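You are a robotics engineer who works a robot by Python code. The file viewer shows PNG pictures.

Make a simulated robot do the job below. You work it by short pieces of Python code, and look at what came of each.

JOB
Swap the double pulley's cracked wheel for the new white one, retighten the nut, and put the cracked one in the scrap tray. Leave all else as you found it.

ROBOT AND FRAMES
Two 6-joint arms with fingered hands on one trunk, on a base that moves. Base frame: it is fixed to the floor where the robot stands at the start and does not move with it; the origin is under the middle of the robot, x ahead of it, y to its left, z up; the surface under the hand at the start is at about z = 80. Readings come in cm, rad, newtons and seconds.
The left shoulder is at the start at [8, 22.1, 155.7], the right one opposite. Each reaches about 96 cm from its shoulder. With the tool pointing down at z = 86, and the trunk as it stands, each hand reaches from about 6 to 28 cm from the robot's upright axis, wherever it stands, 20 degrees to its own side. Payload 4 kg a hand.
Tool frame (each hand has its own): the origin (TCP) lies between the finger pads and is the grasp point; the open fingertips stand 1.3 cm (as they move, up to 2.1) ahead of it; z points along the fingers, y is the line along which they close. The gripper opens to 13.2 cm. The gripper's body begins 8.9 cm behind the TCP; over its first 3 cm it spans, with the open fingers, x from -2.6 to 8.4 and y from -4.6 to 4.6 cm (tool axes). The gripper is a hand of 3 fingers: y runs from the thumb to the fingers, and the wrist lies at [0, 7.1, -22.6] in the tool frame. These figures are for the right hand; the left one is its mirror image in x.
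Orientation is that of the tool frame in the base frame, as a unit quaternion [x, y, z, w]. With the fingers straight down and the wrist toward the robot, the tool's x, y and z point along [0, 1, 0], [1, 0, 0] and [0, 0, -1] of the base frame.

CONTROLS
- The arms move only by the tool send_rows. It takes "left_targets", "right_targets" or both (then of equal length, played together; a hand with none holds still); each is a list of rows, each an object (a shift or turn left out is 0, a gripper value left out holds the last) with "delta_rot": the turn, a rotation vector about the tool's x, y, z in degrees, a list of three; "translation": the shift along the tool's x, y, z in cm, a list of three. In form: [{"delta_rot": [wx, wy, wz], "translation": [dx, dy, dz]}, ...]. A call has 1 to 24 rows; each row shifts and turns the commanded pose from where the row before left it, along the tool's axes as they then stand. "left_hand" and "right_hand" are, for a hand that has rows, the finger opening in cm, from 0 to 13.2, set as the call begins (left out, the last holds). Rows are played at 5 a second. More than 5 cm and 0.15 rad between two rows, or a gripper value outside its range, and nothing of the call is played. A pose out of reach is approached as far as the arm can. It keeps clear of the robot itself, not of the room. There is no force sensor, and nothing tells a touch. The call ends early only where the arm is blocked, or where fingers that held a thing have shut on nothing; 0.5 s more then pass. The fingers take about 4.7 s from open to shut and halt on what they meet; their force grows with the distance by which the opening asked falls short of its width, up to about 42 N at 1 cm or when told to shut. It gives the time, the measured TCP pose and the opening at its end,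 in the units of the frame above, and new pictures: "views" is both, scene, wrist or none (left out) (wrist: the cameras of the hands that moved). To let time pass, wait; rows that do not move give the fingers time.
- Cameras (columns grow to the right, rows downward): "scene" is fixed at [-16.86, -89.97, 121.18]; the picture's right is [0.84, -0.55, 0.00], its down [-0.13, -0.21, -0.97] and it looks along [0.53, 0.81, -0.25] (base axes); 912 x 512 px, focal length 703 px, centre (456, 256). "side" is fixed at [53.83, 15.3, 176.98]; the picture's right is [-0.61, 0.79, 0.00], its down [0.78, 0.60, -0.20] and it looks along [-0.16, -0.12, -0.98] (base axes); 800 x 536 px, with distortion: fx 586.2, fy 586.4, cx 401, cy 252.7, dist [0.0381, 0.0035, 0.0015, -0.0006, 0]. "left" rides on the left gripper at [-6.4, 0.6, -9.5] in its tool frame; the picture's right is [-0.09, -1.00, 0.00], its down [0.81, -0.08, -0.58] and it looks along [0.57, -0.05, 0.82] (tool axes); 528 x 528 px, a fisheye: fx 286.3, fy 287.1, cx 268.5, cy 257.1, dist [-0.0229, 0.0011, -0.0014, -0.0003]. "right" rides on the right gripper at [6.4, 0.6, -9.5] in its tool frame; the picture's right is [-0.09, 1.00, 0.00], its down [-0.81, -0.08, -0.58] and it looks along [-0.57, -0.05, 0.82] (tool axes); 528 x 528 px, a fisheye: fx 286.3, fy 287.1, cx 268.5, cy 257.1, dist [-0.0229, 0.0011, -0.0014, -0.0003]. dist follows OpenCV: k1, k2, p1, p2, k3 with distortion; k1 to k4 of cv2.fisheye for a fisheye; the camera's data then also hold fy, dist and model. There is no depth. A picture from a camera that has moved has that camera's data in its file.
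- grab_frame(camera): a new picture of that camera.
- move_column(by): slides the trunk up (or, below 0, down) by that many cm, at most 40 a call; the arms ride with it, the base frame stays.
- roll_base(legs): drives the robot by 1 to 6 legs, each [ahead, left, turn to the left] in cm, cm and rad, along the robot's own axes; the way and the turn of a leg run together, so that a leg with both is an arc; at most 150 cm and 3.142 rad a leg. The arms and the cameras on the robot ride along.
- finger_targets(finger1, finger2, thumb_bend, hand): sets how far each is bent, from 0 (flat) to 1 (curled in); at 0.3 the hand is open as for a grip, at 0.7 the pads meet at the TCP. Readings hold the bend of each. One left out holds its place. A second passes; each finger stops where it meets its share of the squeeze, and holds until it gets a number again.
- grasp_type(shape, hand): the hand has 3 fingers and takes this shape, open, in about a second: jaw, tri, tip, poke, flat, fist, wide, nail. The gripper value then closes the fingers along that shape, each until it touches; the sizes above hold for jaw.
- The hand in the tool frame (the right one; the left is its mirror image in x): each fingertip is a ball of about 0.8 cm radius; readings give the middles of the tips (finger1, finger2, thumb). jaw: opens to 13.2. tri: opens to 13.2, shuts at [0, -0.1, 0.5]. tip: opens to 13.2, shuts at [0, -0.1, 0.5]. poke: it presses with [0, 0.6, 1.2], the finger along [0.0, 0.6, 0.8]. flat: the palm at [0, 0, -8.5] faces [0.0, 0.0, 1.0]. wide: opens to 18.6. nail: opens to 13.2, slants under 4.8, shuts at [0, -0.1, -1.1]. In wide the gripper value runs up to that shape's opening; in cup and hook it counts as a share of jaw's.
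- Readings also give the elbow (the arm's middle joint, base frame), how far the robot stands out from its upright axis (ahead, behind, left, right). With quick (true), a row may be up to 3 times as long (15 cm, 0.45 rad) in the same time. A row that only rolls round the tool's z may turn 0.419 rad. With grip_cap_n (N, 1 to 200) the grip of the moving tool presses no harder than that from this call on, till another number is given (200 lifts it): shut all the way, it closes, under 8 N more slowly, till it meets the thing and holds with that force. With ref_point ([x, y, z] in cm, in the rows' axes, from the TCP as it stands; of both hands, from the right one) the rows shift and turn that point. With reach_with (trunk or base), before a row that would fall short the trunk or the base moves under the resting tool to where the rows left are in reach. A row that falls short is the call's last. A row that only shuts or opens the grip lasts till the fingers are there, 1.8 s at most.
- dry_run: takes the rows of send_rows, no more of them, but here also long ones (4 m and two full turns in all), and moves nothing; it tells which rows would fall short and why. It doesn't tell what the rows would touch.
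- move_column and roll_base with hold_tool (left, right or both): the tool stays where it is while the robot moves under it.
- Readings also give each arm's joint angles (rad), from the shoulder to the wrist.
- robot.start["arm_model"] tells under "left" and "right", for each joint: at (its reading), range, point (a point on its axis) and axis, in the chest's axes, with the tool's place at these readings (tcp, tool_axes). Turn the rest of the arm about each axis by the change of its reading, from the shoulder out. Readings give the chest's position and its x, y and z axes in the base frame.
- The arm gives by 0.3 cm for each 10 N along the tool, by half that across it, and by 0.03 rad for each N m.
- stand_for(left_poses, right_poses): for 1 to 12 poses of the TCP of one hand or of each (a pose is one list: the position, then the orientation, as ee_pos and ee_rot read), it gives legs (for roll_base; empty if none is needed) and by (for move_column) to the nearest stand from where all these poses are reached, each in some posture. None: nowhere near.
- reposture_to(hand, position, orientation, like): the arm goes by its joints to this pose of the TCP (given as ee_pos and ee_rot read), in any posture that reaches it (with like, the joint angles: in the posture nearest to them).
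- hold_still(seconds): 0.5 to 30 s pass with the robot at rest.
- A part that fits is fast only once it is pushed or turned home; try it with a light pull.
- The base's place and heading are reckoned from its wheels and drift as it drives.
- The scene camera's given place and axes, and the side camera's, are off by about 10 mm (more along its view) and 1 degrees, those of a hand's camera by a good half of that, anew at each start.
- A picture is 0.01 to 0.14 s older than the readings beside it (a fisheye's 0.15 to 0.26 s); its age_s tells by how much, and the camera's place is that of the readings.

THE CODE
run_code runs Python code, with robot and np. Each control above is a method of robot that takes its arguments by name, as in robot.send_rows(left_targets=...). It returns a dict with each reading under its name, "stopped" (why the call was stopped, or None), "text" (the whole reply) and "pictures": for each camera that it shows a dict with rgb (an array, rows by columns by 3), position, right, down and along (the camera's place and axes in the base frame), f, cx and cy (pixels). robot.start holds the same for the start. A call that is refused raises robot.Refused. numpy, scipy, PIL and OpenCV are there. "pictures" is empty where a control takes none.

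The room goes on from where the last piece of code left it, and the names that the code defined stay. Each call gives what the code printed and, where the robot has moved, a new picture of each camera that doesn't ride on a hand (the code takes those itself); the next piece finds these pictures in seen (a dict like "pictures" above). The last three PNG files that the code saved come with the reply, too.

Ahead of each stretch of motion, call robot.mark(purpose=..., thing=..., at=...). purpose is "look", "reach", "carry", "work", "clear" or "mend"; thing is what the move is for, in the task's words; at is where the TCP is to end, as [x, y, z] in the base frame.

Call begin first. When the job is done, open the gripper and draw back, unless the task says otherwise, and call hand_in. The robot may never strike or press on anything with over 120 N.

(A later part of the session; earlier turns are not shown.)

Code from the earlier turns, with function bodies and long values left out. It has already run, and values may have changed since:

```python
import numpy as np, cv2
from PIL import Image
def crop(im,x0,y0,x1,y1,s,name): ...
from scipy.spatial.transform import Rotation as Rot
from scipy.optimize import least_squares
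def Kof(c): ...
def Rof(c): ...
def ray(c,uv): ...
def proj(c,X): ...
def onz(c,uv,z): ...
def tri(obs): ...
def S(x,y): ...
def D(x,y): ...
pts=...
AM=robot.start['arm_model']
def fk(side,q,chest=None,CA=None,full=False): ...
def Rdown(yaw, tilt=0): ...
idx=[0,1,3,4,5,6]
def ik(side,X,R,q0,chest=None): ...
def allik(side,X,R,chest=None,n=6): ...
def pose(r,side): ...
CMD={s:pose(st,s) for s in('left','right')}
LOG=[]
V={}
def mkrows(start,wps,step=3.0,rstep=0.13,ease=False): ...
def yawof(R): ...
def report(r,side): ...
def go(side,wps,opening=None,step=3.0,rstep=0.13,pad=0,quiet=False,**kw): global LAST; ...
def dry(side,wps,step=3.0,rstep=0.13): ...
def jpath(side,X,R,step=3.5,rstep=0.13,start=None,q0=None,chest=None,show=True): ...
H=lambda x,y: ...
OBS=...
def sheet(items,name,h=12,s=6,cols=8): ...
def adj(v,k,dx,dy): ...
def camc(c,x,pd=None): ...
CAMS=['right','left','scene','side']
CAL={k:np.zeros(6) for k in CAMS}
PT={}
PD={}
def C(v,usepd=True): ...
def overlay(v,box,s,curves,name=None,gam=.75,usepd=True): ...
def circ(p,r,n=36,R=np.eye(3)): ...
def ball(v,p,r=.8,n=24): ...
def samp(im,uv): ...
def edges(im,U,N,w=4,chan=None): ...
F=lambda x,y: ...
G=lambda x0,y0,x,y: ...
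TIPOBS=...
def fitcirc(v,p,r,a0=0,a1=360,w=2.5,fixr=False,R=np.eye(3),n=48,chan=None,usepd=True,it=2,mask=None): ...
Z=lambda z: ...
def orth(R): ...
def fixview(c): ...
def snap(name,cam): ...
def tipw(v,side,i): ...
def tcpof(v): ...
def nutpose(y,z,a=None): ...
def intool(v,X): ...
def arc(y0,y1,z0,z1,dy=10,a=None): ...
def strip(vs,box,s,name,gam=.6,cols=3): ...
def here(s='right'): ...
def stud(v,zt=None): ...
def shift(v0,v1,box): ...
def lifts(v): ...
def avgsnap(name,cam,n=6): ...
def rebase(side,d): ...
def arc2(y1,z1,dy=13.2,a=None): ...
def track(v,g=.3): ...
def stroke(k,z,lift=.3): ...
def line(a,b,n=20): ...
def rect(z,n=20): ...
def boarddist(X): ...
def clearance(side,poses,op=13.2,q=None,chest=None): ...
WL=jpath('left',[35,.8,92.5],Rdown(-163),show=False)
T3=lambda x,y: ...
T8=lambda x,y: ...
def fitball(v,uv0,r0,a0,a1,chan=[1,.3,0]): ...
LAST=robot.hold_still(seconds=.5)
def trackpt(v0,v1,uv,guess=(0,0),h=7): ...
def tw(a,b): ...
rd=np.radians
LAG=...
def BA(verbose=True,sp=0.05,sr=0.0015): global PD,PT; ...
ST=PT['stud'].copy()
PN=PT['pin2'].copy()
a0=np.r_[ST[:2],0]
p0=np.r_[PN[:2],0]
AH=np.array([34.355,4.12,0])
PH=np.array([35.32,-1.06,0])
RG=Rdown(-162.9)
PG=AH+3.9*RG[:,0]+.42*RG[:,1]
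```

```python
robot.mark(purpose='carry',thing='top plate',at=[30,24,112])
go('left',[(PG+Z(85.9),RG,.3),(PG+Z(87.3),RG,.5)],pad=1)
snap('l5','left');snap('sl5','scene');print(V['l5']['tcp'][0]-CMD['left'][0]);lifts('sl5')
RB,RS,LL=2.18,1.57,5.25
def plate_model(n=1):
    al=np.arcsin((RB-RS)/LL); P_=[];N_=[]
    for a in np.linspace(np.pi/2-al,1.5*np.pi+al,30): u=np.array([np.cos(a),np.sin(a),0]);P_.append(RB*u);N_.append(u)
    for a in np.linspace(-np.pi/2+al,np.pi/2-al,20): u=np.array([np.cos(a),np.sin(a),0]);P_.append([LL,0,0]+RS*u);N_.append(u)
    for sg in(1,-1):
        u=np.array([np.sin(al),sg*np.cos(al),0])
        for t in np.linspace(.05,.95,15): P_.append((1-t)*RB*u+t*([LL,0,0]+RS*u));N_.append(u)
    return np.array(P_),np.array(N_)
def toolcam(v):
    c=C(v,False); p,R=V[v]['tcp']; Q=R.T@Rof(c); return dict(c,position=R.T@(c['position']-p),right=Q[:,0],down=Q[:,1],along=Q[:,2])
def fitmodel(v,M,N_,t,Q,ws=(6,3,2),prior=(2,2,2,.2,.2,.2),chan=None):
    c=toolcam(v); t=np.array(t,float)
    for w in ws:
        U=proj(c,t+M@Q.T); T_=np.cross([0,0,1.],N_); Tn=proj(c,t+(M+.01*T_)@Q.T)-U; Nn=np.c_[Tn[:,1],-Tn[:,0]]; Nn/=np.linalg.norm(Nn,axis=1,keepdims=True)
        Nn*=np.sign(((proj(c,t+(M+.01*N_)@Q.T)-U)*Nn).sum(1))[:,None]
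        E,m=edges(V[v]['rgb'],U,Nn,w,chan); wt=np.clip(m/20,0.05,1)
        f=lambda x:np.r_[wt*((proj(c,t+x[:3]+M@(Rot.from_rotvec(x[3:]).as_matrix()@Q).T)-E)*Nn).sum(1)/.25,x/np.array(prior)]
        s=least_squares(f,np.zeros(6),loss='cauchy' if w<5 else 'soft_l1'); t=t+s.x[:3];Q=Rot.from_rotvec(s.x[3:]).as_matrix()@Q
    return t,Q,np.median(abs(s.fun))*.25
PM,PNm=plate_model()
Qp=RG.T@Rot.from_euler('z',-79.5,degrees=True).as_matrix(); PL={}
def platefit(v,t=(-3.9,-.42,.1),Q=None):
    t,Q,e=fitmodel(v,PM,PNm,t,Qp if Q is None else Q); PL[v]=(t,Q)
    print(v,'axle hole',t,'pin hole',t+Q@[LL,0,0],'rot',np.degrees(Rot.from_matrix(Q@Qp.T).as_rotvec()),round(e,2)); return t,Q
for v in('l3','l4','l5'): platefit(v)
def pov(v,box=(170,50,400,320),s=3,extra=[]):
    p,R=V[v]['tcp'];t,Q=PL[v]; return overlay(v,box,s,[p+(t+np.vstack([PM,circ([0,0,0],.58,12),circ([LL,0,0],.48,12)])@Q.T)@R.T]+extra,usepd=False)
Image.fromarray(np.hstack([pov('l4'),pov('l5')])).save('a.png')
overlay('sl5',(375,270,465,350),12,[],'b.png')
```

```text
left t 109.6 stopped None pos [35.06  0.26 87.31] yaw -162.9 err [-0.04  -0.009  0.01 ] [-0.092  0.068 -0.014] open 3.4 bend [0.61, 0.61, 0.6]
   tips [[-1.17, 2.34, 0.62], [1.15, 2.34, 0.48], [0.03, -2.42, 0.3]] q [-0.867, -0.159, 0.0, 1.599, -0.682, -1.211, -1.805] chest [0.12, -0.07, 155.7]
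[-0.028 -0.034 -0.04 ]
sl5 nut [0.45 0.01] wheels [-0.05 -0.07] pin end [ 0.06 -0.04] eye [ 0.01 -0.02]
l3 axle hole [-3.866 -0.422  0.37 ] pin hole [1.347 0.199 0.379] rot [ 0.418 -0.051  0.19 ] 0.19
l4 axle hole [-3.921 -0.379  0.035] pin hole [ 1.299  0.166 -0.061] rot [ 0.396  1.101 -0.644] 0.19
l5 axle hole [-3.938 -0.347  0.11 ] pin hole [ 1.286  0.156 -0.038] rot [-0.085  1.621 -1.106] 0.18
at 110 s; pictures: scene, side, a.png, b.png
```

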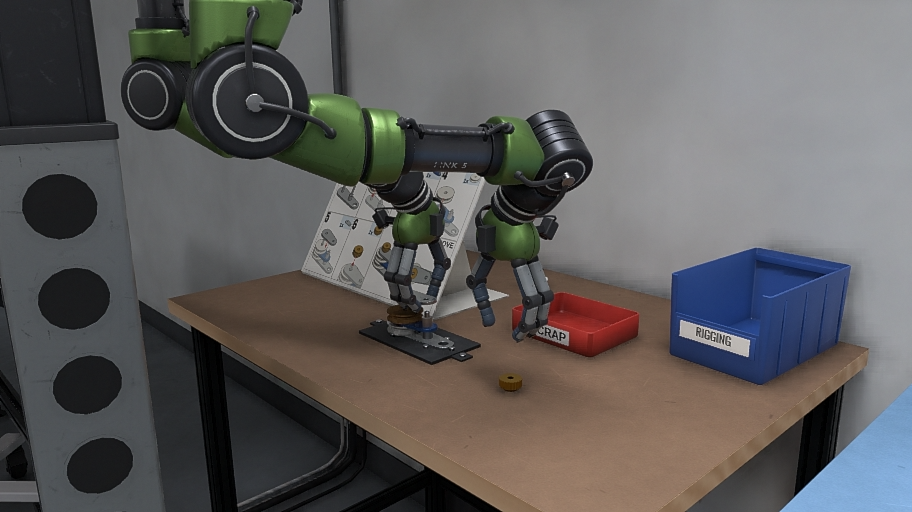

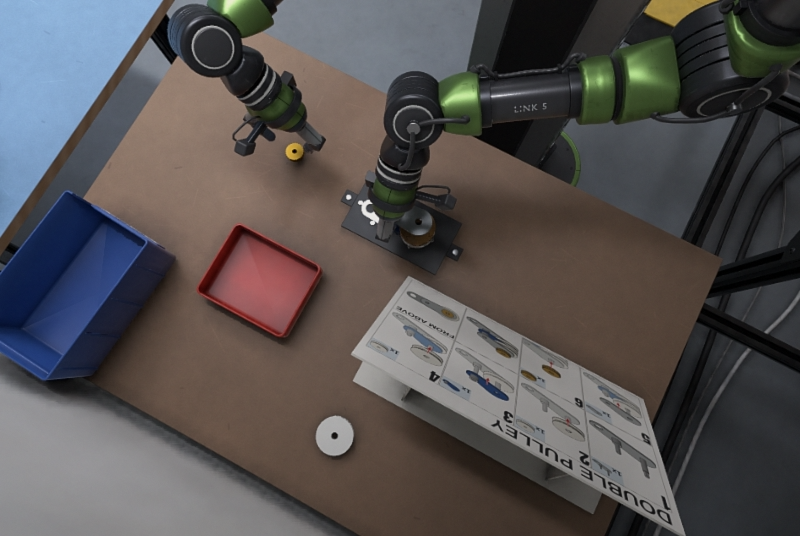

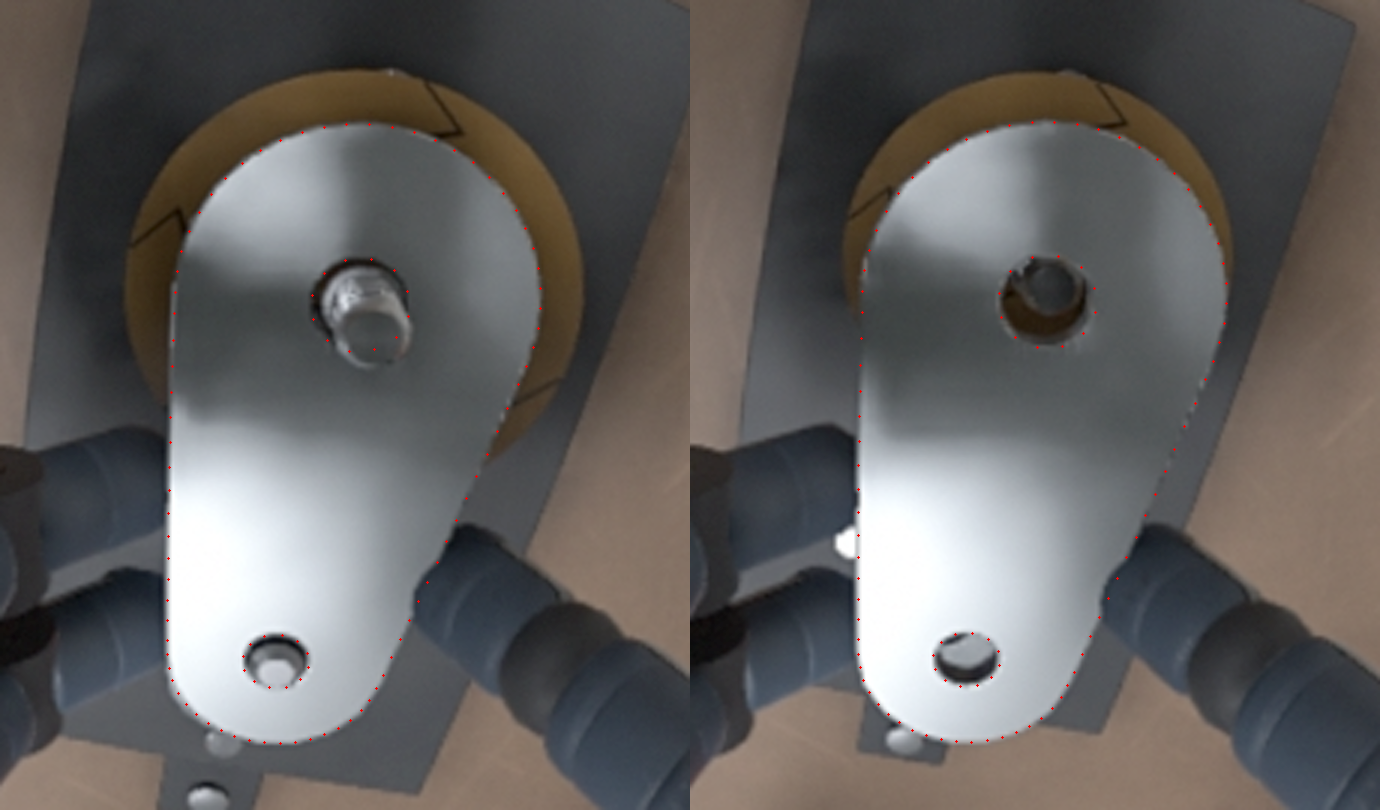

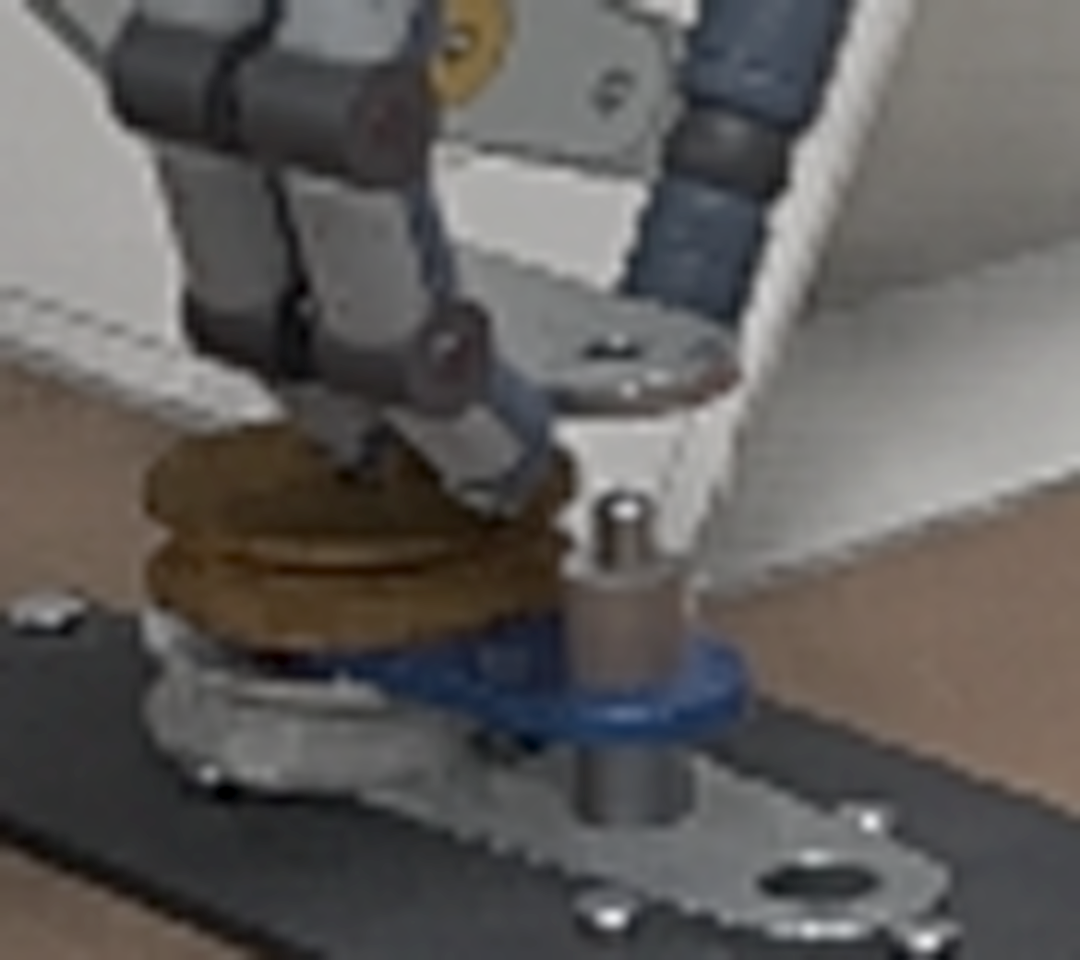

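```python
NW,_=tri([(C('scene0'),pts['new'][0]),(C('side0'),pts['new'][1])]);print(NW,_)
BD={k:tri([(C('scene0'),np.array(a)),(C('side0'),np.array(b))])[0] for k,(a,b) in {'BR':((437,316),(409,276)),'TR':((493,156),(351,355)),'BL':((301,271),(644,398)),'foot':((509,295),(353,382)),'t1':((513,311),(321,268)),'t2':((590,334),(239,225)),'t3':((638,313),(199,291)),'t4':((561,293),(284,337))}.items()};print(BD)
ch=np.array([.2,0,155.65])
for y in(-70,-80,-90,-100,-110,-120):
  for dz in(22,25,28,31):
    q,e=ik('right',np.r_[NW[:2],81.4],Rdown(y),np.array([-.5,.8,0,.7,.6,-1.3,1.8]),ch-Z(dz))
    if e<.01: print(dz,end=' ');clearance('right',[(np.r_[NW[:2],81.4],Rdown(y)),(np.r_[NW[:2],88],Rdown(y))],7.5,q,ch-Z(dz)); break
for X in([30,20,88],[32,18,88],[30,24,88],[28,30,88],[32,20,89]):
  for y in(-163,-140,-120,-100):
    q,e=ik('left',np.array(X,float),Rdown(y),np.array(LAST['left_joint angles']),ch-Z(28)); print(X,y,q[idx].round(2),round(e,2),fk('left',q,ch-Z(28),full=True)[2][3])
```

```text
[68.432 13.69  81.308] [array([ 0., -0.]), array([ 0., -0.])]
{'BR': array([41.736,  7.437, 80.801]), 'TR': array([ 56.298,  10.134, 106.453]), 'BL': array([34.224, 49.175, 80.348]), 'foot': array([60.436, 10.926, 80.034]), 't1': array([49.356, -4.265, 83.426]), 't2': array([ 51.873, -19.285,  83.645]), 't3': array([ 63.993, -17.269,  83.779]), 't4': array([61.518, -1.978, 83.551])}
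31 [68.432 13.69  81.4  ] yaw -80 [-0.44  1.03  0.51  0.68 -1.38  1.76] e 0.00 tips 22.8 minz 80.9 cam 24.4 hand 14.0 forearm 8.8
[68.432 13.69  88.   ] yaw -80 [-0.44  1.02  0.73  0.67 -1.54  1.89] e 0.00 tips 19.6 minz 87.5 cam 21.4 hand 12.9 forearm 9.4
28 [68.432 13.69  81.4  ] yaw -90 [-0.44  0.97  0.54  0.66 -1.25  1.88] e 0.00 tips 22.1 minz 80.9 cam 24.2 hand 12.9 forearm 8.4
[68.432 13.69  88.   ] yaw -90 [-0.44  0.95  0.78  0.63 -1.42  2.02] e 0.00 tips 18.9 minz 87.5 cam 21.2 hand 12.2 forearm 9.1
25 [68.432 13.69  81.4  ] yaw -100 [-0.45  0.93  0.53  0.63 -1.1   2.01] e 0.00 tips 21.5 minz 80.9 cam 23.9 hand 11.7 forearm 7.9
[68.432 13.69  88.   ] yaw -100 [-0.45  0.89  0.8   0.57 -1.29  2.15] e 0.00 tips 18.2 minz 87.5 cam 20.9 hand 11.4 forearm 8.8
22 [68.432 13.69  81.4  ] yaw -110 [-0.46  0.92  0.46  0.58 -0.93  2.14] e 0.00 tips 20.9 minz 80.9 cam 23.5 hand 10.5 forearm 7.1
[68.432 13.69  88.   ] yaw -110 [-0.46  0.85  0.8   0.5  -1.15  2.29] e 0.00 tips 17.6 minz 87.5 cam 20.4 hand 10.5 forearm 8.3
22 [68.432 13.69  81.4  ] yaw -120 [-0.48  0.86  0.59  0.46 -0.88  2.38] e 0.00 tips 20.4 minz 80.9 cam 22.9 hand 9.3 forearm 6.3
[68.432 13.69  88.   ] yaw -120 [-0.48  0.82  0.86  0.4  -1.1   2.5 ] e 0.00 tips 17.1 minz 87.5 cam 19.8 hand 9.5 forearm 7.5
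[30, 20, 88] -163 [-0.28 -0.37  2.57 -0.38 -1.63 -2.7 ] 4.09 [-1.899 24.933 91.366]
[30, 20, 88] -140 [-0.39 -0.33  2.57 -0.65 -1.84 -2.36] 2.63 [-0.098 25.372 90.967]
[30, 20, 88] -120 [-0.4  -0.31  2.57 -0.79 -2.01 -2.13] 1.3 [ 0.629 25.157 90.799]
[30, 20, 88] -100 [-0.3  -0.38  2.57 -0.78 -2.01 -1.89] 4.74 [-2.074 25.097 91.427]
[32, 18, 88] -163 [-0.35 -0.32  2.57 -0.41 -1.68 -2.66] 2.41 [ 0.123 24.905 90.881]
[32, 18, 88] -140 [-0.44 -0.28  2.57 -0.66 -1.88 -2.35] 0.89 [ 1.686 24.947 90.591]
[32, 18, 88] -120 [-0.43 -0.27  2.55 -0.79 -2.01 -2.12] 1.44 [ 2.007 24.772 90.526]
[32, 18, 88] -100 [-0.34 -0.33  2.51 -0.78 -2.01 -1.86] 5.71 [-0.095 24.859 90.924]
[30, 24, 88] -163 [-0.02 -0.39  2.57 -0.22 -1.56 -2.89] 4.49 [-2.755 22.345 91.495]
[30, 24, 88] -140 [-0.18 -0.35  2.57 -0.54 -1.74 -2.49] 3.37 [-1.384 23.729 91.158]
[30, 24, 88] -120 [-0.23 -0.31  2.57 -0.73 -1.94 -2.25] 1.89 [ 0.217 23.89  90.798]
[30, 24, 88] -100 [-0.18 -0.34  2.57 -0.79 -2.01 -2.01] 2.68 [-1.1   23.673 91.085]
[28, 30, 88] -163 [ 0.17 -0.44  2.57 -0.15 -1.48 -3.  ] 6.11 [-4.601 19.927 92.152]
[28, 30, 88] -140 [ 0.2  -0.39  2.57 -0.33 -1.6  -2.75] 4.64 [-2.795 19.914 91.571]
[28, 30, 88] -120 [ 0.08 -0.36  2.57 -0.59 -1.78 -2.43] 3.49 [-1.691 21.279 91.208]
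[28, 30, 88] -100 [ 0.04 -0.31  2.57 -0.77 -1.98 -2.2 ] 1.97 [-0.096 21.773 90.821]
[32, 20, 89] -163 [-0.25 -0.29  2.57 -0.36 -1.69 -2.75] 3.4 [ 0.848 23.852 90.671]
[32, 20, 89] -140 [-0.35 -0.26  2.57 -0.63 -1.88 -2.43] 1.95 [ 2.241 24.123 90.449]
[32, 20, 89] -120 [-0.36 -0.26  2.57 -0.78 -2.01 -2.19] 1.15 [ 2.395 24.135 90.426]
[32, 20, 89] -100 [-0.27 -0.32  2.55 -0.79 -2.01 -1.94] 5.21 [ 0.009 24.277 90.862]
at 110 s; pictures: none, as the robot has not moved
```

```python
res=[];rg=np.array(AM['left']['range'])
for x in(22,25,28,31,34,37):
 for yy in(14,20,26,32,38,44,50):
  for z in(86,88,92):
   for y in(-163,-145,-125):
    X=np.array([x,yy,z],float);R=Rdown(y)
    bd=min(boarddist(X+R@np.array(t)) for t in([0,-4.5,-3],[-6,0,0],[-4,-2.6,0],[3,0,0],[0,-3.3,1],[-8.4,0,-10]))
    if bd<4.5: continue
    q,e=ik('left',X,R,np.array([0,-.3,0,2.4,-.4,-1.7,-2.4]),ch-Z(26)); m=np.minimum(q-rg[:,0],rg[:,1]-q)[idx].min()
    if e<.01 and m>.03: res.append((np.linalg.norm(X-CMD['left'][0]),X,y,q[idx].round(2),round(m,2),round(bd,1)))
for r_ in sorted(res,key=lambda a:a[0])[:25]: print(r_)
```

```text
(np.float64(13.792879958266216), array([34., 14., 88.]), -163, array([-0.48, -0.3 ,  2.53, -0.47, -1.67, -2.55]), np.float64(0.04), np.float64(5.9))
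(np.float64(13.792879958266216), array([34., 14., 88.]), -145, array([-0.54, -0.25,  2.49, -0.65, -1.84, -2.3 ]), np.float64(0.08), np.float64(6.1))
(np.float64(13.836312281209247), array([34., 14., 86.]), -163, array([-0.48, -0.34,  2.49, -0.47, -1.61, -2.51]), np.float64(0.08), np.float64(4.9))
(np.float64(13.836312281209247), array([34., 14., 86.]), -145, array([-0.54, -0.28,  2.45, -0.64, -1.78, -2.26]), np.float64(0.12), np.float64(5.1))
(np.float64(14.389075118168156), array([31., 14., 86.]), -145, array([-0.61, -0.36,  2.5 , -0.67, -1.8 , -2.2 ]), np.float64(0.06), np.float64(7.7))
(np.float64(14.636993964950513), array([37., 14., 92.]), -163, array([-0.43, -0.14,  2.53, -0.45, -1.81, -2.66]), np.float64(0.03), np.float64(5.3))
(np.float64(14.636993964950513), array([37., 14., 92.]), -145, array([-0.48, -0.09,  2.49, -0.66, -1.94, -2.44]), np.float64(0.07), np.float64(5.6))
(np.float64(19.77414002870604), array([34., 20., 88.]), -125, array([-0.34, -0.25,  2.49, -0.72, -1.92, -2.2 ]), np.float64(0.07), np.float64(5.8))
(np.float64(19.804459444147284), array([34., 20., 86.]), -125, array([-0.34, -0.29,  2.45, -0.7 , -1.86, -2.15]), np.float64(0.11), np.float64(4.8))
(np.float64(20.19451804545032), array([31., 20., 86.]), -125, array([-0.39, -0.38,  2.51, -0.72, -1.87, -2.1 ]), np.float64(0.05), np.float64(7.4))
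(np.float64(25.764116328851784), array([34., 26., 88.]), -125, array([-0.08, -0.29,  2.52, -0.61, -1.78, -2.37]), np.float64(0.04), np.float64(4.9))
(np.float64(37.95968635385725), array([31., 38., 88.]), -125, array([ 0.49, -0.31,  2.53, -0.3 , -1.58, -2.77]), np.float64(0.03), np.float64(5.7))
(np.float64(37.97548930669908), array([31., 38., 86.]), -125, array([ 0.49, -0.35,  2.49, -0.3 , -1.51, -2.75]), np.float64(0.07), np.float64(4.7))
(np.float64(43.92847441483654), array([31., 44., 88.]), -125, array([ 0.7 , -0.21,  2.45, -0.17, -1.56, -2.94]), np.float64(0.06), np.float64(4.8))
(np.float64(44.17364445475321), array([31., 44., 92.]), -125, array([ 0.7 , -0.13,  2.52, -0.17, -1.71, -2.97]), np.float64(0.04), np.float64(6.8))
at 110 s; pictures: none, as the robot has not moved
```

```python
from scipy.interpolate import CubicSpline, PchipInterpolator
def smooth(side,keys,n=None,step=3.2,rstep=.125,start=None):
    # keys: (pos,yaw,tilt); eased flowing path from the commanded pose
    p,R=CMD[side] if start is None else start
    y0=yawof(R); t0=np.degrees(Rot.from_matrix(Rdown(y0).T@R).as_rotvec()[0])
    A=np.array([np.r_[p,y0,t0]]+[np.r_[k[0],k[1],k[2] if len(k)>2 else 0] for k in keys],float)
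    L=np.r_[0,np.cumsum(np.maximum(np.linalg.norm(np.diff(A[:,:3],axis=0),axis=1)/step,np.radians(np.linalg.norm(np.diff(A[:,3:],axis=0),axis=1))/rstep))]
    f=PchipInterpolator(L,A)
    if n is None: n=int(np.ceil(L[-1]*1.08+1.4))
    w=np.ones(n); w[0]=.55; w[-1]=.3
    if n>3: w[-2]=.7
    s=np.cumsum(w)/w.sum()*L[-1]
    return [(a[:3],Rdown(a[3],a[4])) for a in f(s)]
def go2(WLs,WRs,pad=0,**kw):
    global LAST
    rl,pl=mkrows(CMD['left'],WLs,4.9,.149); rr,pr=mkrows(CMD['right'],WRs,4.9,.149); n=max(len(rl),len(rr))+pad
    z={'translation':[0,0,0]}
    r=robot.send_rows(left_targets=rl+[z]*(n-len(rl)),right_targets=rr+[z]*(n-len(rr)),**kw)
    if pl: CMD['left']=pl[-1]
    if pr: CMD['right']=pr[-1]
    LAST=r;LOG.append(r);report(r,'left');report(r,'right')
    if r['stopped']: print(r['text'])
    return r
def flow(side,W,**kw): return go(side,W,step=4.9,rstep=.149,**kw)
def okdry(side,W):
    t=robot.dry_run(**{side+'_targets':mkrows(CMD[side],W,4.9,.149)[0]})['text']; print(side,len(W),t.split('\n')[0]); return 'every row' in t
PARK=np.array([32.3,25,86.3]); print(ik('left',PARK,Rdown(-126),np.array([0,-.3,0,2.4,-.4,-1.7,-2.4]),ch-Z(26)))
WLs=smooth('left',[([34.8,3,88.8],-160),([33,15,88.6],-142),(PARK,-126)],n=13)
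ax=np.r_[ST[:2],0]; WOFF=np.array([0,.1,0]); RW=Rdown(-12,-1.2); PW=ax-Rdown(-12)@WOFF
WRs=smooth('right',[([35.5,-11,89.8],-55),(PW+Z(88.8),-12,-1.2)],n=15)
clearance('left',WLs[::2],3.4);clearance('right',WRs[::2],7.6)
if okdry('left',WLs):
    robot.mark(purpose='reach',thing='cracked wheel',at=(PW+Z(84.2)).tolist())
    go2(WLs,WRs,pad=1,right_hand=7.6)
    snap('w1','right');snap('l6','left');snap('sw1','scene');print(track('w1',.3),track('l6',.2));platefit('l6')
    overlay('w1',(0,0,528,528),2,[PT[k] for k in PT]+[circ(ax+Z(84.4),2.92)],'a.png')
```

```text
(array([-0.137, -0.376,  0.   ,  2.524, -0.612, -1.735, -2.294]), np.float64(3.6048781142829432e-09))
[34.993  1.307 88.068] yaw -162 [-0.84 -0.18  1.64 -0.68 -1.22 -1.82] e 0.00 tips 9.2 minz 87.6 cam 17.2 hand 16.1 forearm 28.3
[34.462  5.371 88.791] yaw -157 [-0.77 -0.25  1.72 -0.68 -1.24 -1.82] e 0.00 tips 8.2 minz 88.3 cam 18.0 hand 15.5 forearm 27.9
[33.723  9.779 88.732] yaw -150 [-0.67 -0.32  1.78 -0.68 -1.24 -1.79] e 0.00 tips 8.2 minz 88.2 cam 18.7 hand 15.5 forearm 27.5
[33.079 14.235 88.624] yaw -143 [-0.55 -0.38  1.82 -0.69 -1.23 -1.78] e 0.00 tips 8.2 minz 88.1 cam 19.2 hand 15.3 forearm 27.0
[32.684 18.566 88.155] yaw -136 [-0.4  -0.42  1.83 -0.69 -1.19 -1.79] e 0.00 tips 7.8 minz 87.7 cam 19.3 hand 14.8 forearm 26.1
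[32.391 22.862 86.996] yaw -130 [-0.23 -0.43  1.8  -0.69 -1.12 -1.81] e 0.00 tips 6.9 minz 86.5 cam 18.9 hand 13.8 forearm 24.7
[32.3 25.  86.3] yaw -126 [-0.13 -0.42  1.78 -0.69 -1.09 -1.82] e 0.00 tips 6.4 minz 85.8 cam 18.6 hand 13.2 forearm 23.9
[ 35.955 -18.994  89.112] yaw -77 [ 0.12 -0.2   1.69  0.66 -1.73  1.25] e 0.00 tips 24.3 minz 88.6 cam 28.0 hand 30.9 forearm 40.2
[ 35.764 -15.37   89.563] yaw -67 [-0.01 -0.18  1.69  0.65 -1.77  1.23] e 0.00 tips 21.7 minz 89.1 cam 23.7 hand 28.0 forearm 36.4
[ 35.549 -11.771  89.792] yaw -57 [-0.14 -0.15  1.67  0.64 -1.8   1.19] e 0.00 tips 19.5 minz 89.3 cam 19.6 hand 25.1 forearm 32.6
[35.31  -8.197 89.781] yaw -47 [-0.27 -0.11  1.63  0.63 -1.83  1.15] e 0.00 tips 17.7 minz 89.3 cam 16.2 hand 22.5 forearm 28.7
[35.048 -4.641 89.681] yaw -37 [-0.39 -0.06  1.57  0.61 -1.86  1.1 ] e 0.00 tips 15.7 minz 89.2 cam 13.8 hand 20.1 forearm 24.9
[34.762 -1.104 89.458] yaw -27 [-0.5  -0.    1.5   0.58 -1.88  1.04] e 0.00 tips 11.8 minz 89.0 cam 12.9 hand 18.1 forearm 21.4
[34.452  2.411 89.069] yaw -17 [-0.6   0.07  1.41  0.55 -1.9   0.96] e 0.00 tips 8.3 minz 88.6 cam 13.3 hand 16.6 forearm 18.6
[34.289  4.16  88.8  ] yaw -12 [-0.65  0.11  1.36  0.52 -1.9   0.92] e 0.00 tips 7.0 minz 88.3 cam 13.6 hand 16.1 forearm 17.5
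left 13 every row is in reach
left t 113.1 stopped None pos [32.07 25.   86.39] yaw -125.7 err [-0.23  0.    0.09] [ 0.038 -0.253  0.253] open 3.4 bend [0.61, 0.61, 0.6]
   tips [[-1.17, 2.34, 0.62], [1.15, 2.34, 0.48], [0.03, -2.42, 0.3]] q [-0.143, -0.438, 0.0, 1.789, -0.696, -1.093, -1.801] chest [0.2, 0.1, 155.58]
right t 113.1 stopped None pos [34.23  4.11 88.79] yaw -12.0 err [-0.059 -0.05  -0.01 ] [ 0.025 -0.188 -0.017] open 7.45 bend [0.47, 0.47, 0.48]
   tips [[1.21, 4.61, 0.48], [-1.17, 4.58, 0.49], [0.06, -4.67, 0.38]] q [-0.653, 0.091, 0.0, 1.384, 0.525, -1.904, 0.925] chest [0.2, 0.1, 155.58]
[-0.076 -0.038 -0.025] [-0.146  0.008  0.071]
l6 axle hole [-3.936 -0.304  0.092] pin hole [ 1.288  0.193 -0.062] rot [ 3.987  2.111 -1.227] 0.19
at 113 s; pictures: scene, side, a.png
```

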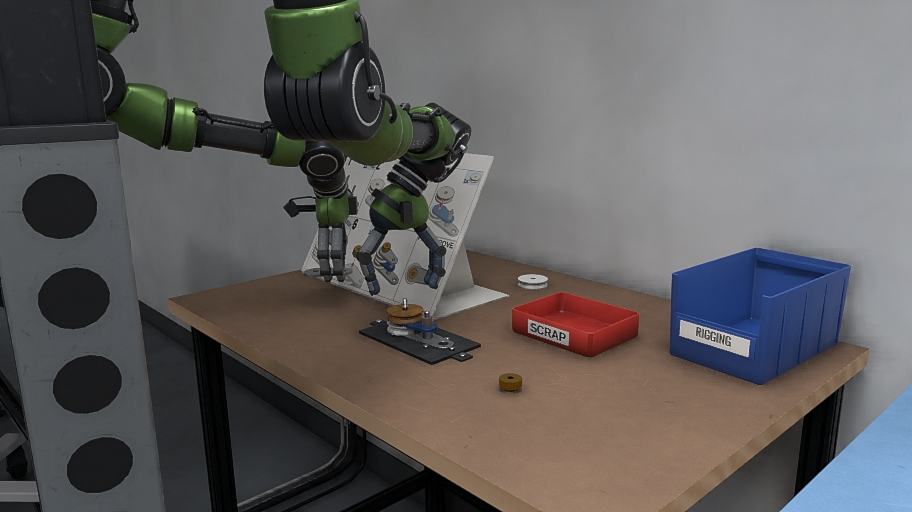

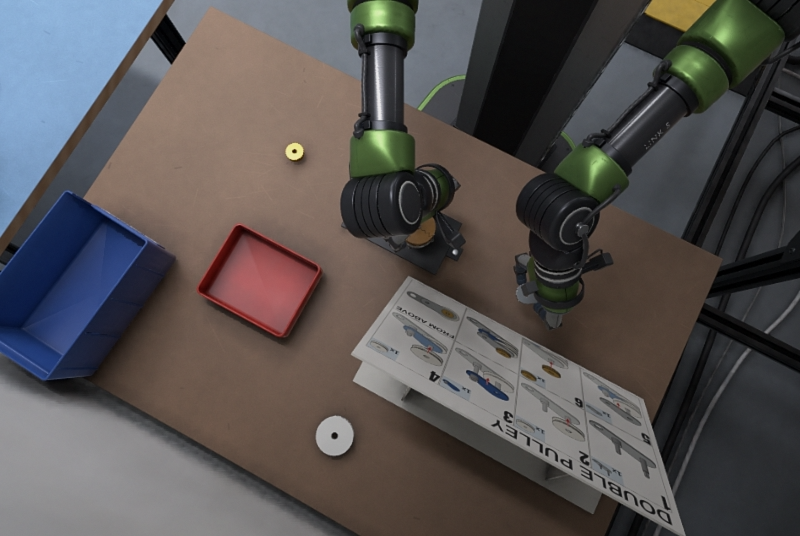

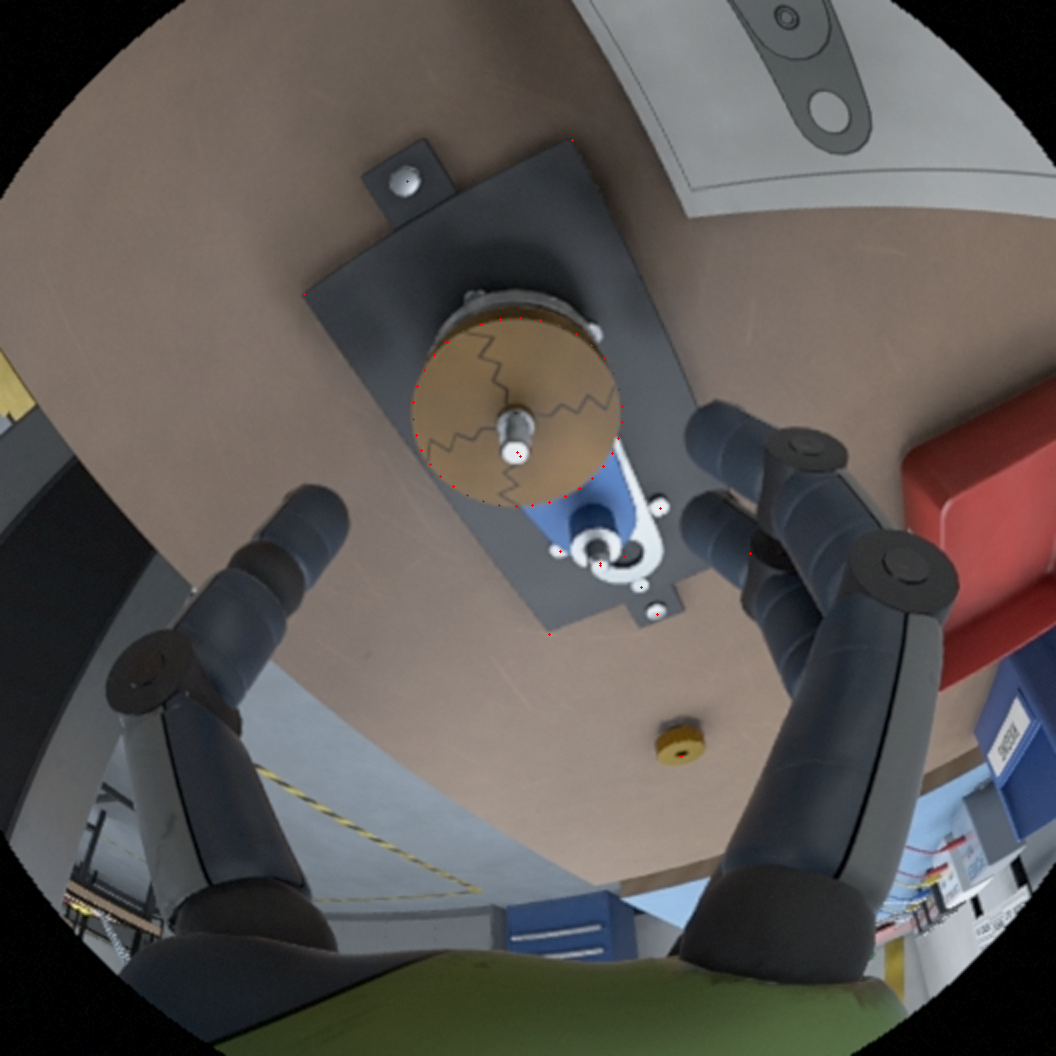

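```python
flow('right',smooth('right',[(PW+Z(84.17),-12,-1.2)],n=6),opening=6.9,pad=1)
snap('w2','right');snap('sw2','scene');print(track('w2',.2))
h=fitcirc('w2',ax+Z(84.4),2.92,w=3,chan=[-1,0,1]);print(h,intool('w2',h[0]))
if np.linalg.norm(intool('w2',h[0])[:2]-WOFF[:2])<.25:
    go('right',[here()],opening=4.3,pad=1,grip_cap_n=12)
    snap('w3','right');snap('sw3','scene');snap('l7','left');platefit('l7')
    strip(['w2','w3'],(130,130,400,340),3,'a.png',gam=.75);strip(['sw2','sw3'],(365,280,455,350),8,'b.png',gam=.75)
    Image.fromarray(np.hstack([pov('l5'),pov('l7')])).save('c.png')
```

```text
right t 114.7 stopped None pos [34.32  4.05 84.33] yaw -12.0 err [ 0.031 -0.11   0.16 ] [ 0.025 -0.188 -0.017] open 6.85 bend [0.49, 0.49, 0.49]
   tips [[1.23, 4.35, 0.52], [-1.17, 4.27, 0.5], [0.03, -4.26, 0.42]] q [-0.649, 0.131, 0.0, 1.196, 0.504, -1.777, 0.846] chest [0.21, 0.1, 155.58]
[ 0.052 -0.148  0.129]
(array([34.403,  4.04 , 84.4  ]), np.float64(2.9292383226962255), np.float64(0.014873986779202486)) [ 0.04   0.058 -0.099]
right t 115.7 stopped None pos [34.23  4.11 84.12] yaw -12.0 err [-0.069 -0.021 -0.076] [ 0.025 -0.188 -0.017] open 5.13 bend [0.55, 0.54, 0.55]
   tips [[1.18, 3.43, 0.51], [-1.25, 3.3, 0.49], [0.01, -3.3, 0.22]] q [-0.649, 0.129, 0.0, 1.196, 0.504, -1.775, 0.846] chest [0.2, 0.11, 155.58]
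l7 axle hole [-3.935 -0.299  0.093] pin hole [ 1.289  0.196 -0.058] rot [ 4.652  2.155 -1.249] 0.18
at 116 s; pictures: scene, side, a.png, b.png, c.png
```

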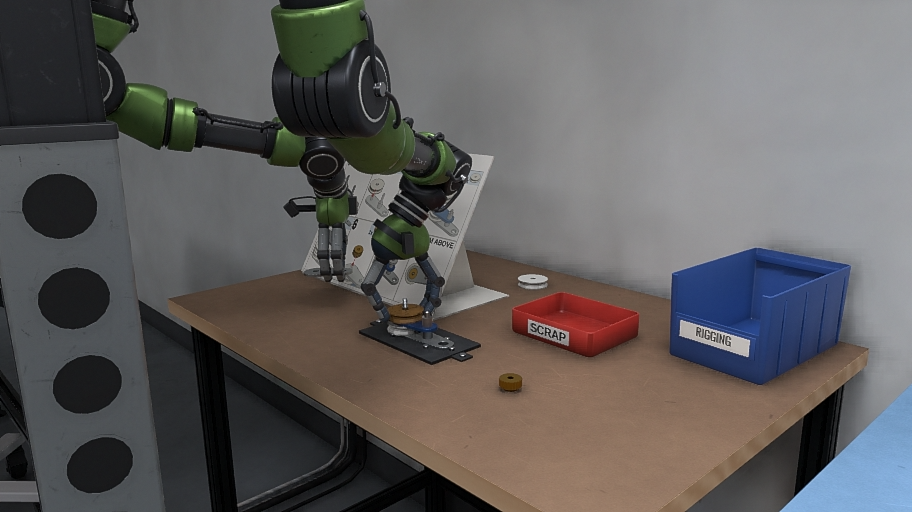

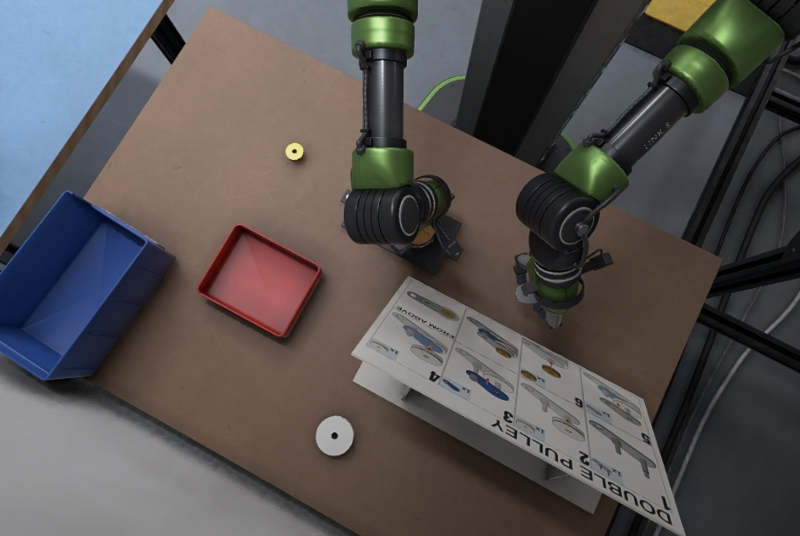

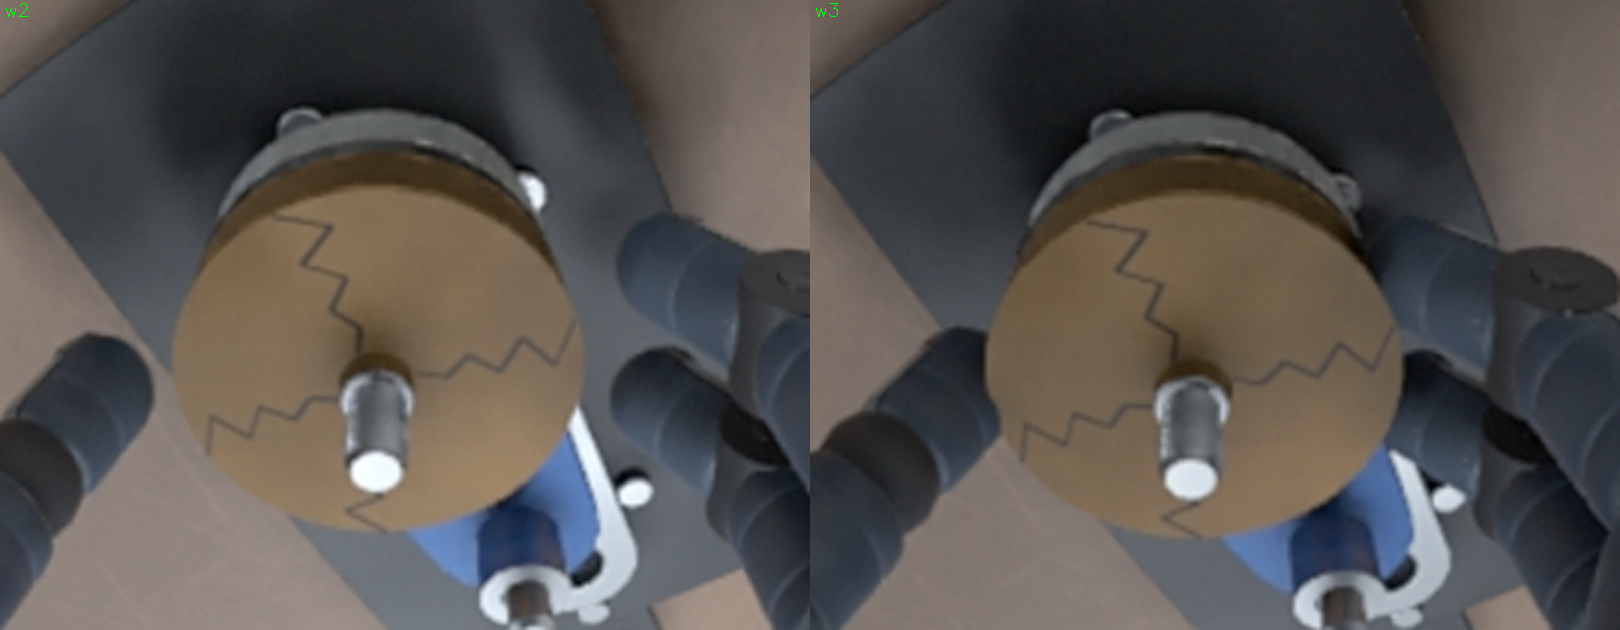

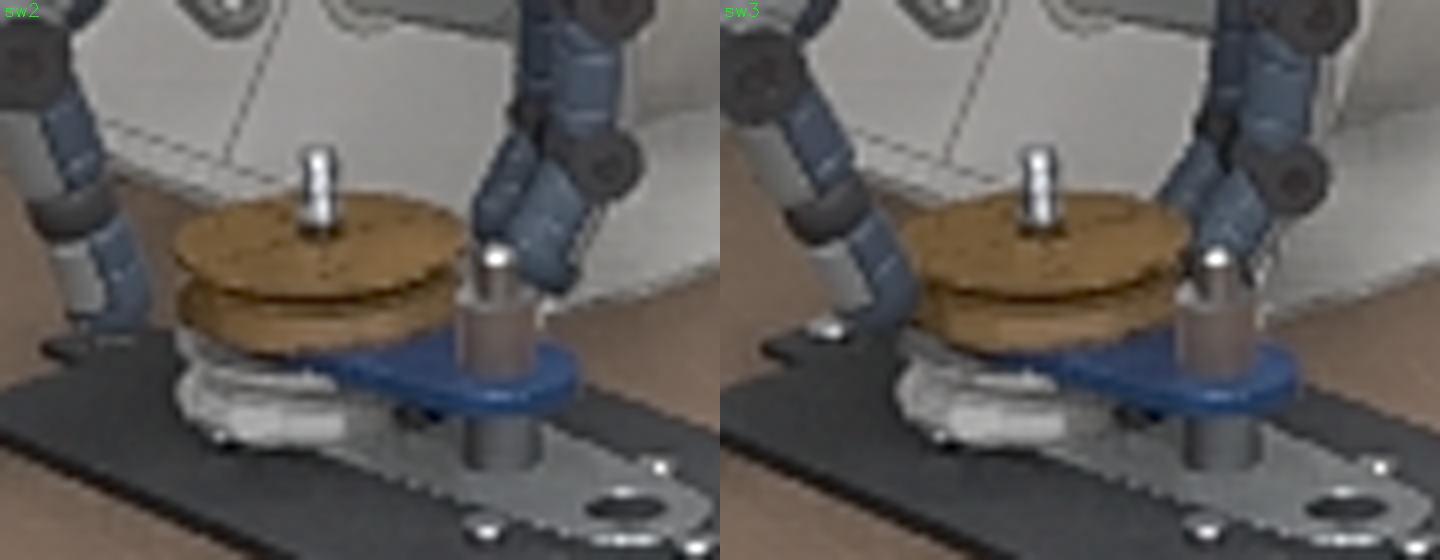

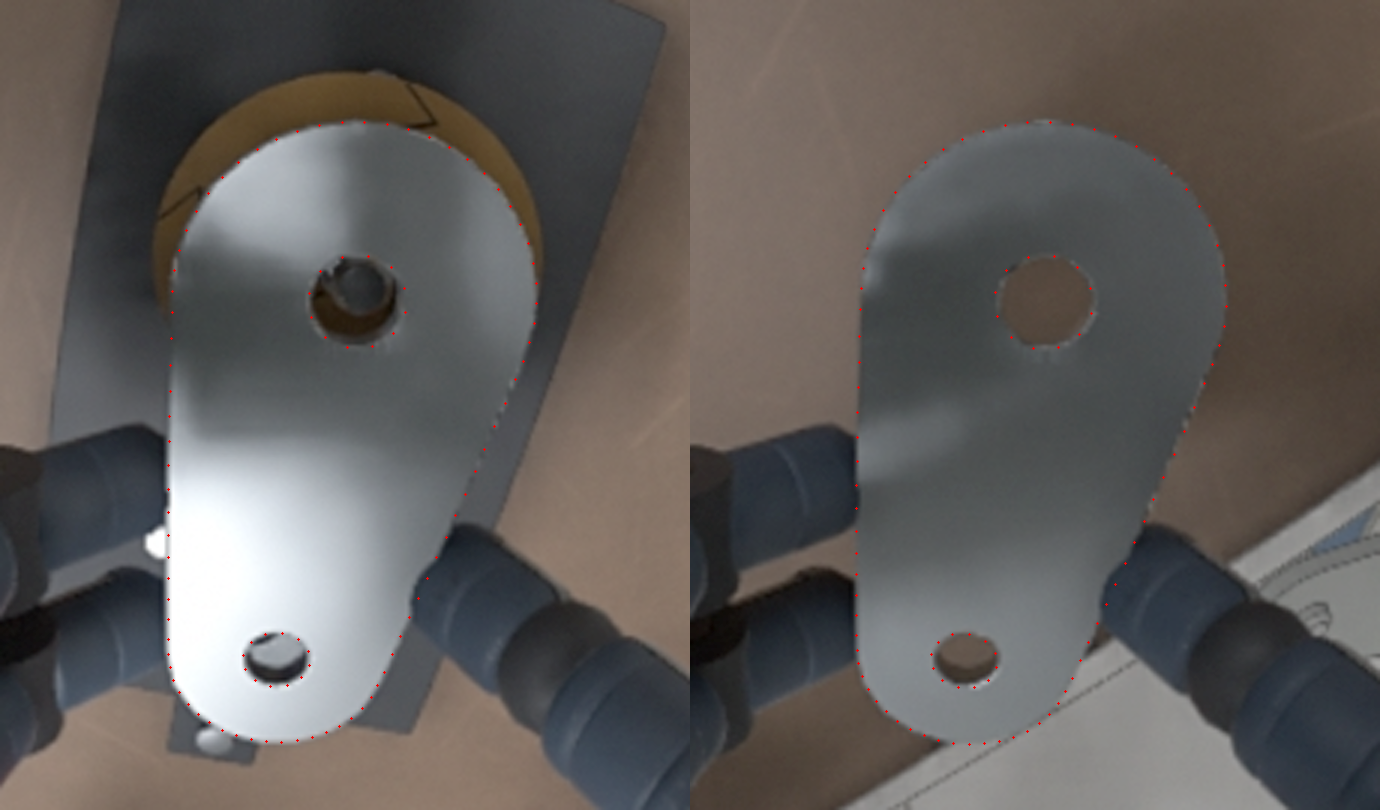

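```python
TR=np.mean([BD[k] for k in('t1','t2','t3','t4')],0);TR[2]=0;print(TR)
robot.mark(purpose='carry',thing='cracked wheel',at=(TR+Z(81.9)).tolist())
pw=CMD['right'][0].copy(); WGRIP=pw.copy()
def base_lift(v): s=[shift('sw1',v,b) for b in((386,327,410,338),(416,322,440,340),(436,340,454,348))]; print(v,'lower wheel, blue plate, eye',s); return max(a[1] for a in s)
go('right',[(pw+Z(1.3),RW,.33)]);snap('sw4','scene')
if base_lift('sw4')<.15:
    go('right',[(pw+Z(3.9),RW,.7),(pw+Z(4.1),RW)],pad=1);snap('sw5','scene');snap('w5','right');base_lift('sw5');print(track('w5',.2))
    strip(['w5'],(130,100,400,340),4,'a.png',gam=.75);strip(['sw4','sw5'],(365,270,455,350),8,'b.png',gam=.75)
else: strip(['sw4'],(365,270,455,350),8,'b.png',gam=.75)
```

```text
[ 56.685 -10.699   0.   ]
right t 117.0 stopped None pos [34.31  4.1  85.46] yaw -12.0 err [ 0.011 -0.031 -0.036] [ 0.186 -0.205 -0.016] open 5.08 bend [0.55, 0.54, 0.55]
   tips [[1.18, 3.43, 0.51], [-1.25, 3.3, 0.49], [0.01, -3.3, 0.22]] q [-0.649, 0.117, 0.0, 1.25, 0.508, -1.812, 0.866] chest [0.19, 0.11, 155.58]
sw4 lower wheel, blue plate, eye [array([ 0.05, -0.01]), array([0.01, 0.01]), array([-0.01, -0.01])]
right t 118.2 stopped None pos [34.32  4.09 88.14] yaw -12.0 err [ 0.021 -0.041 -0.156] [ 0.025 -0.188 -0.017] open 5.08 bend [0.55, 0.54, 0.55]
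   tips [[1.18, 3.43, 0.51], [-1.25, 3.3, 0.49], [0.01, -3.3, 0.22]] q [-0.651, 0.094, 0.0, 1.36, 0.522, -1.887, 0.913] chest [0.2, 0.1, 155.58]
sw5 lower wheel, blue plate, eye [array([ 0.05, -0.01]), array([ 0.01, -0.  ]), array([-0.01, -0.  ])]
[-0.055 -0.04  -0.132]
at 118 s; pictures: scene, side, a.png, b.png
```

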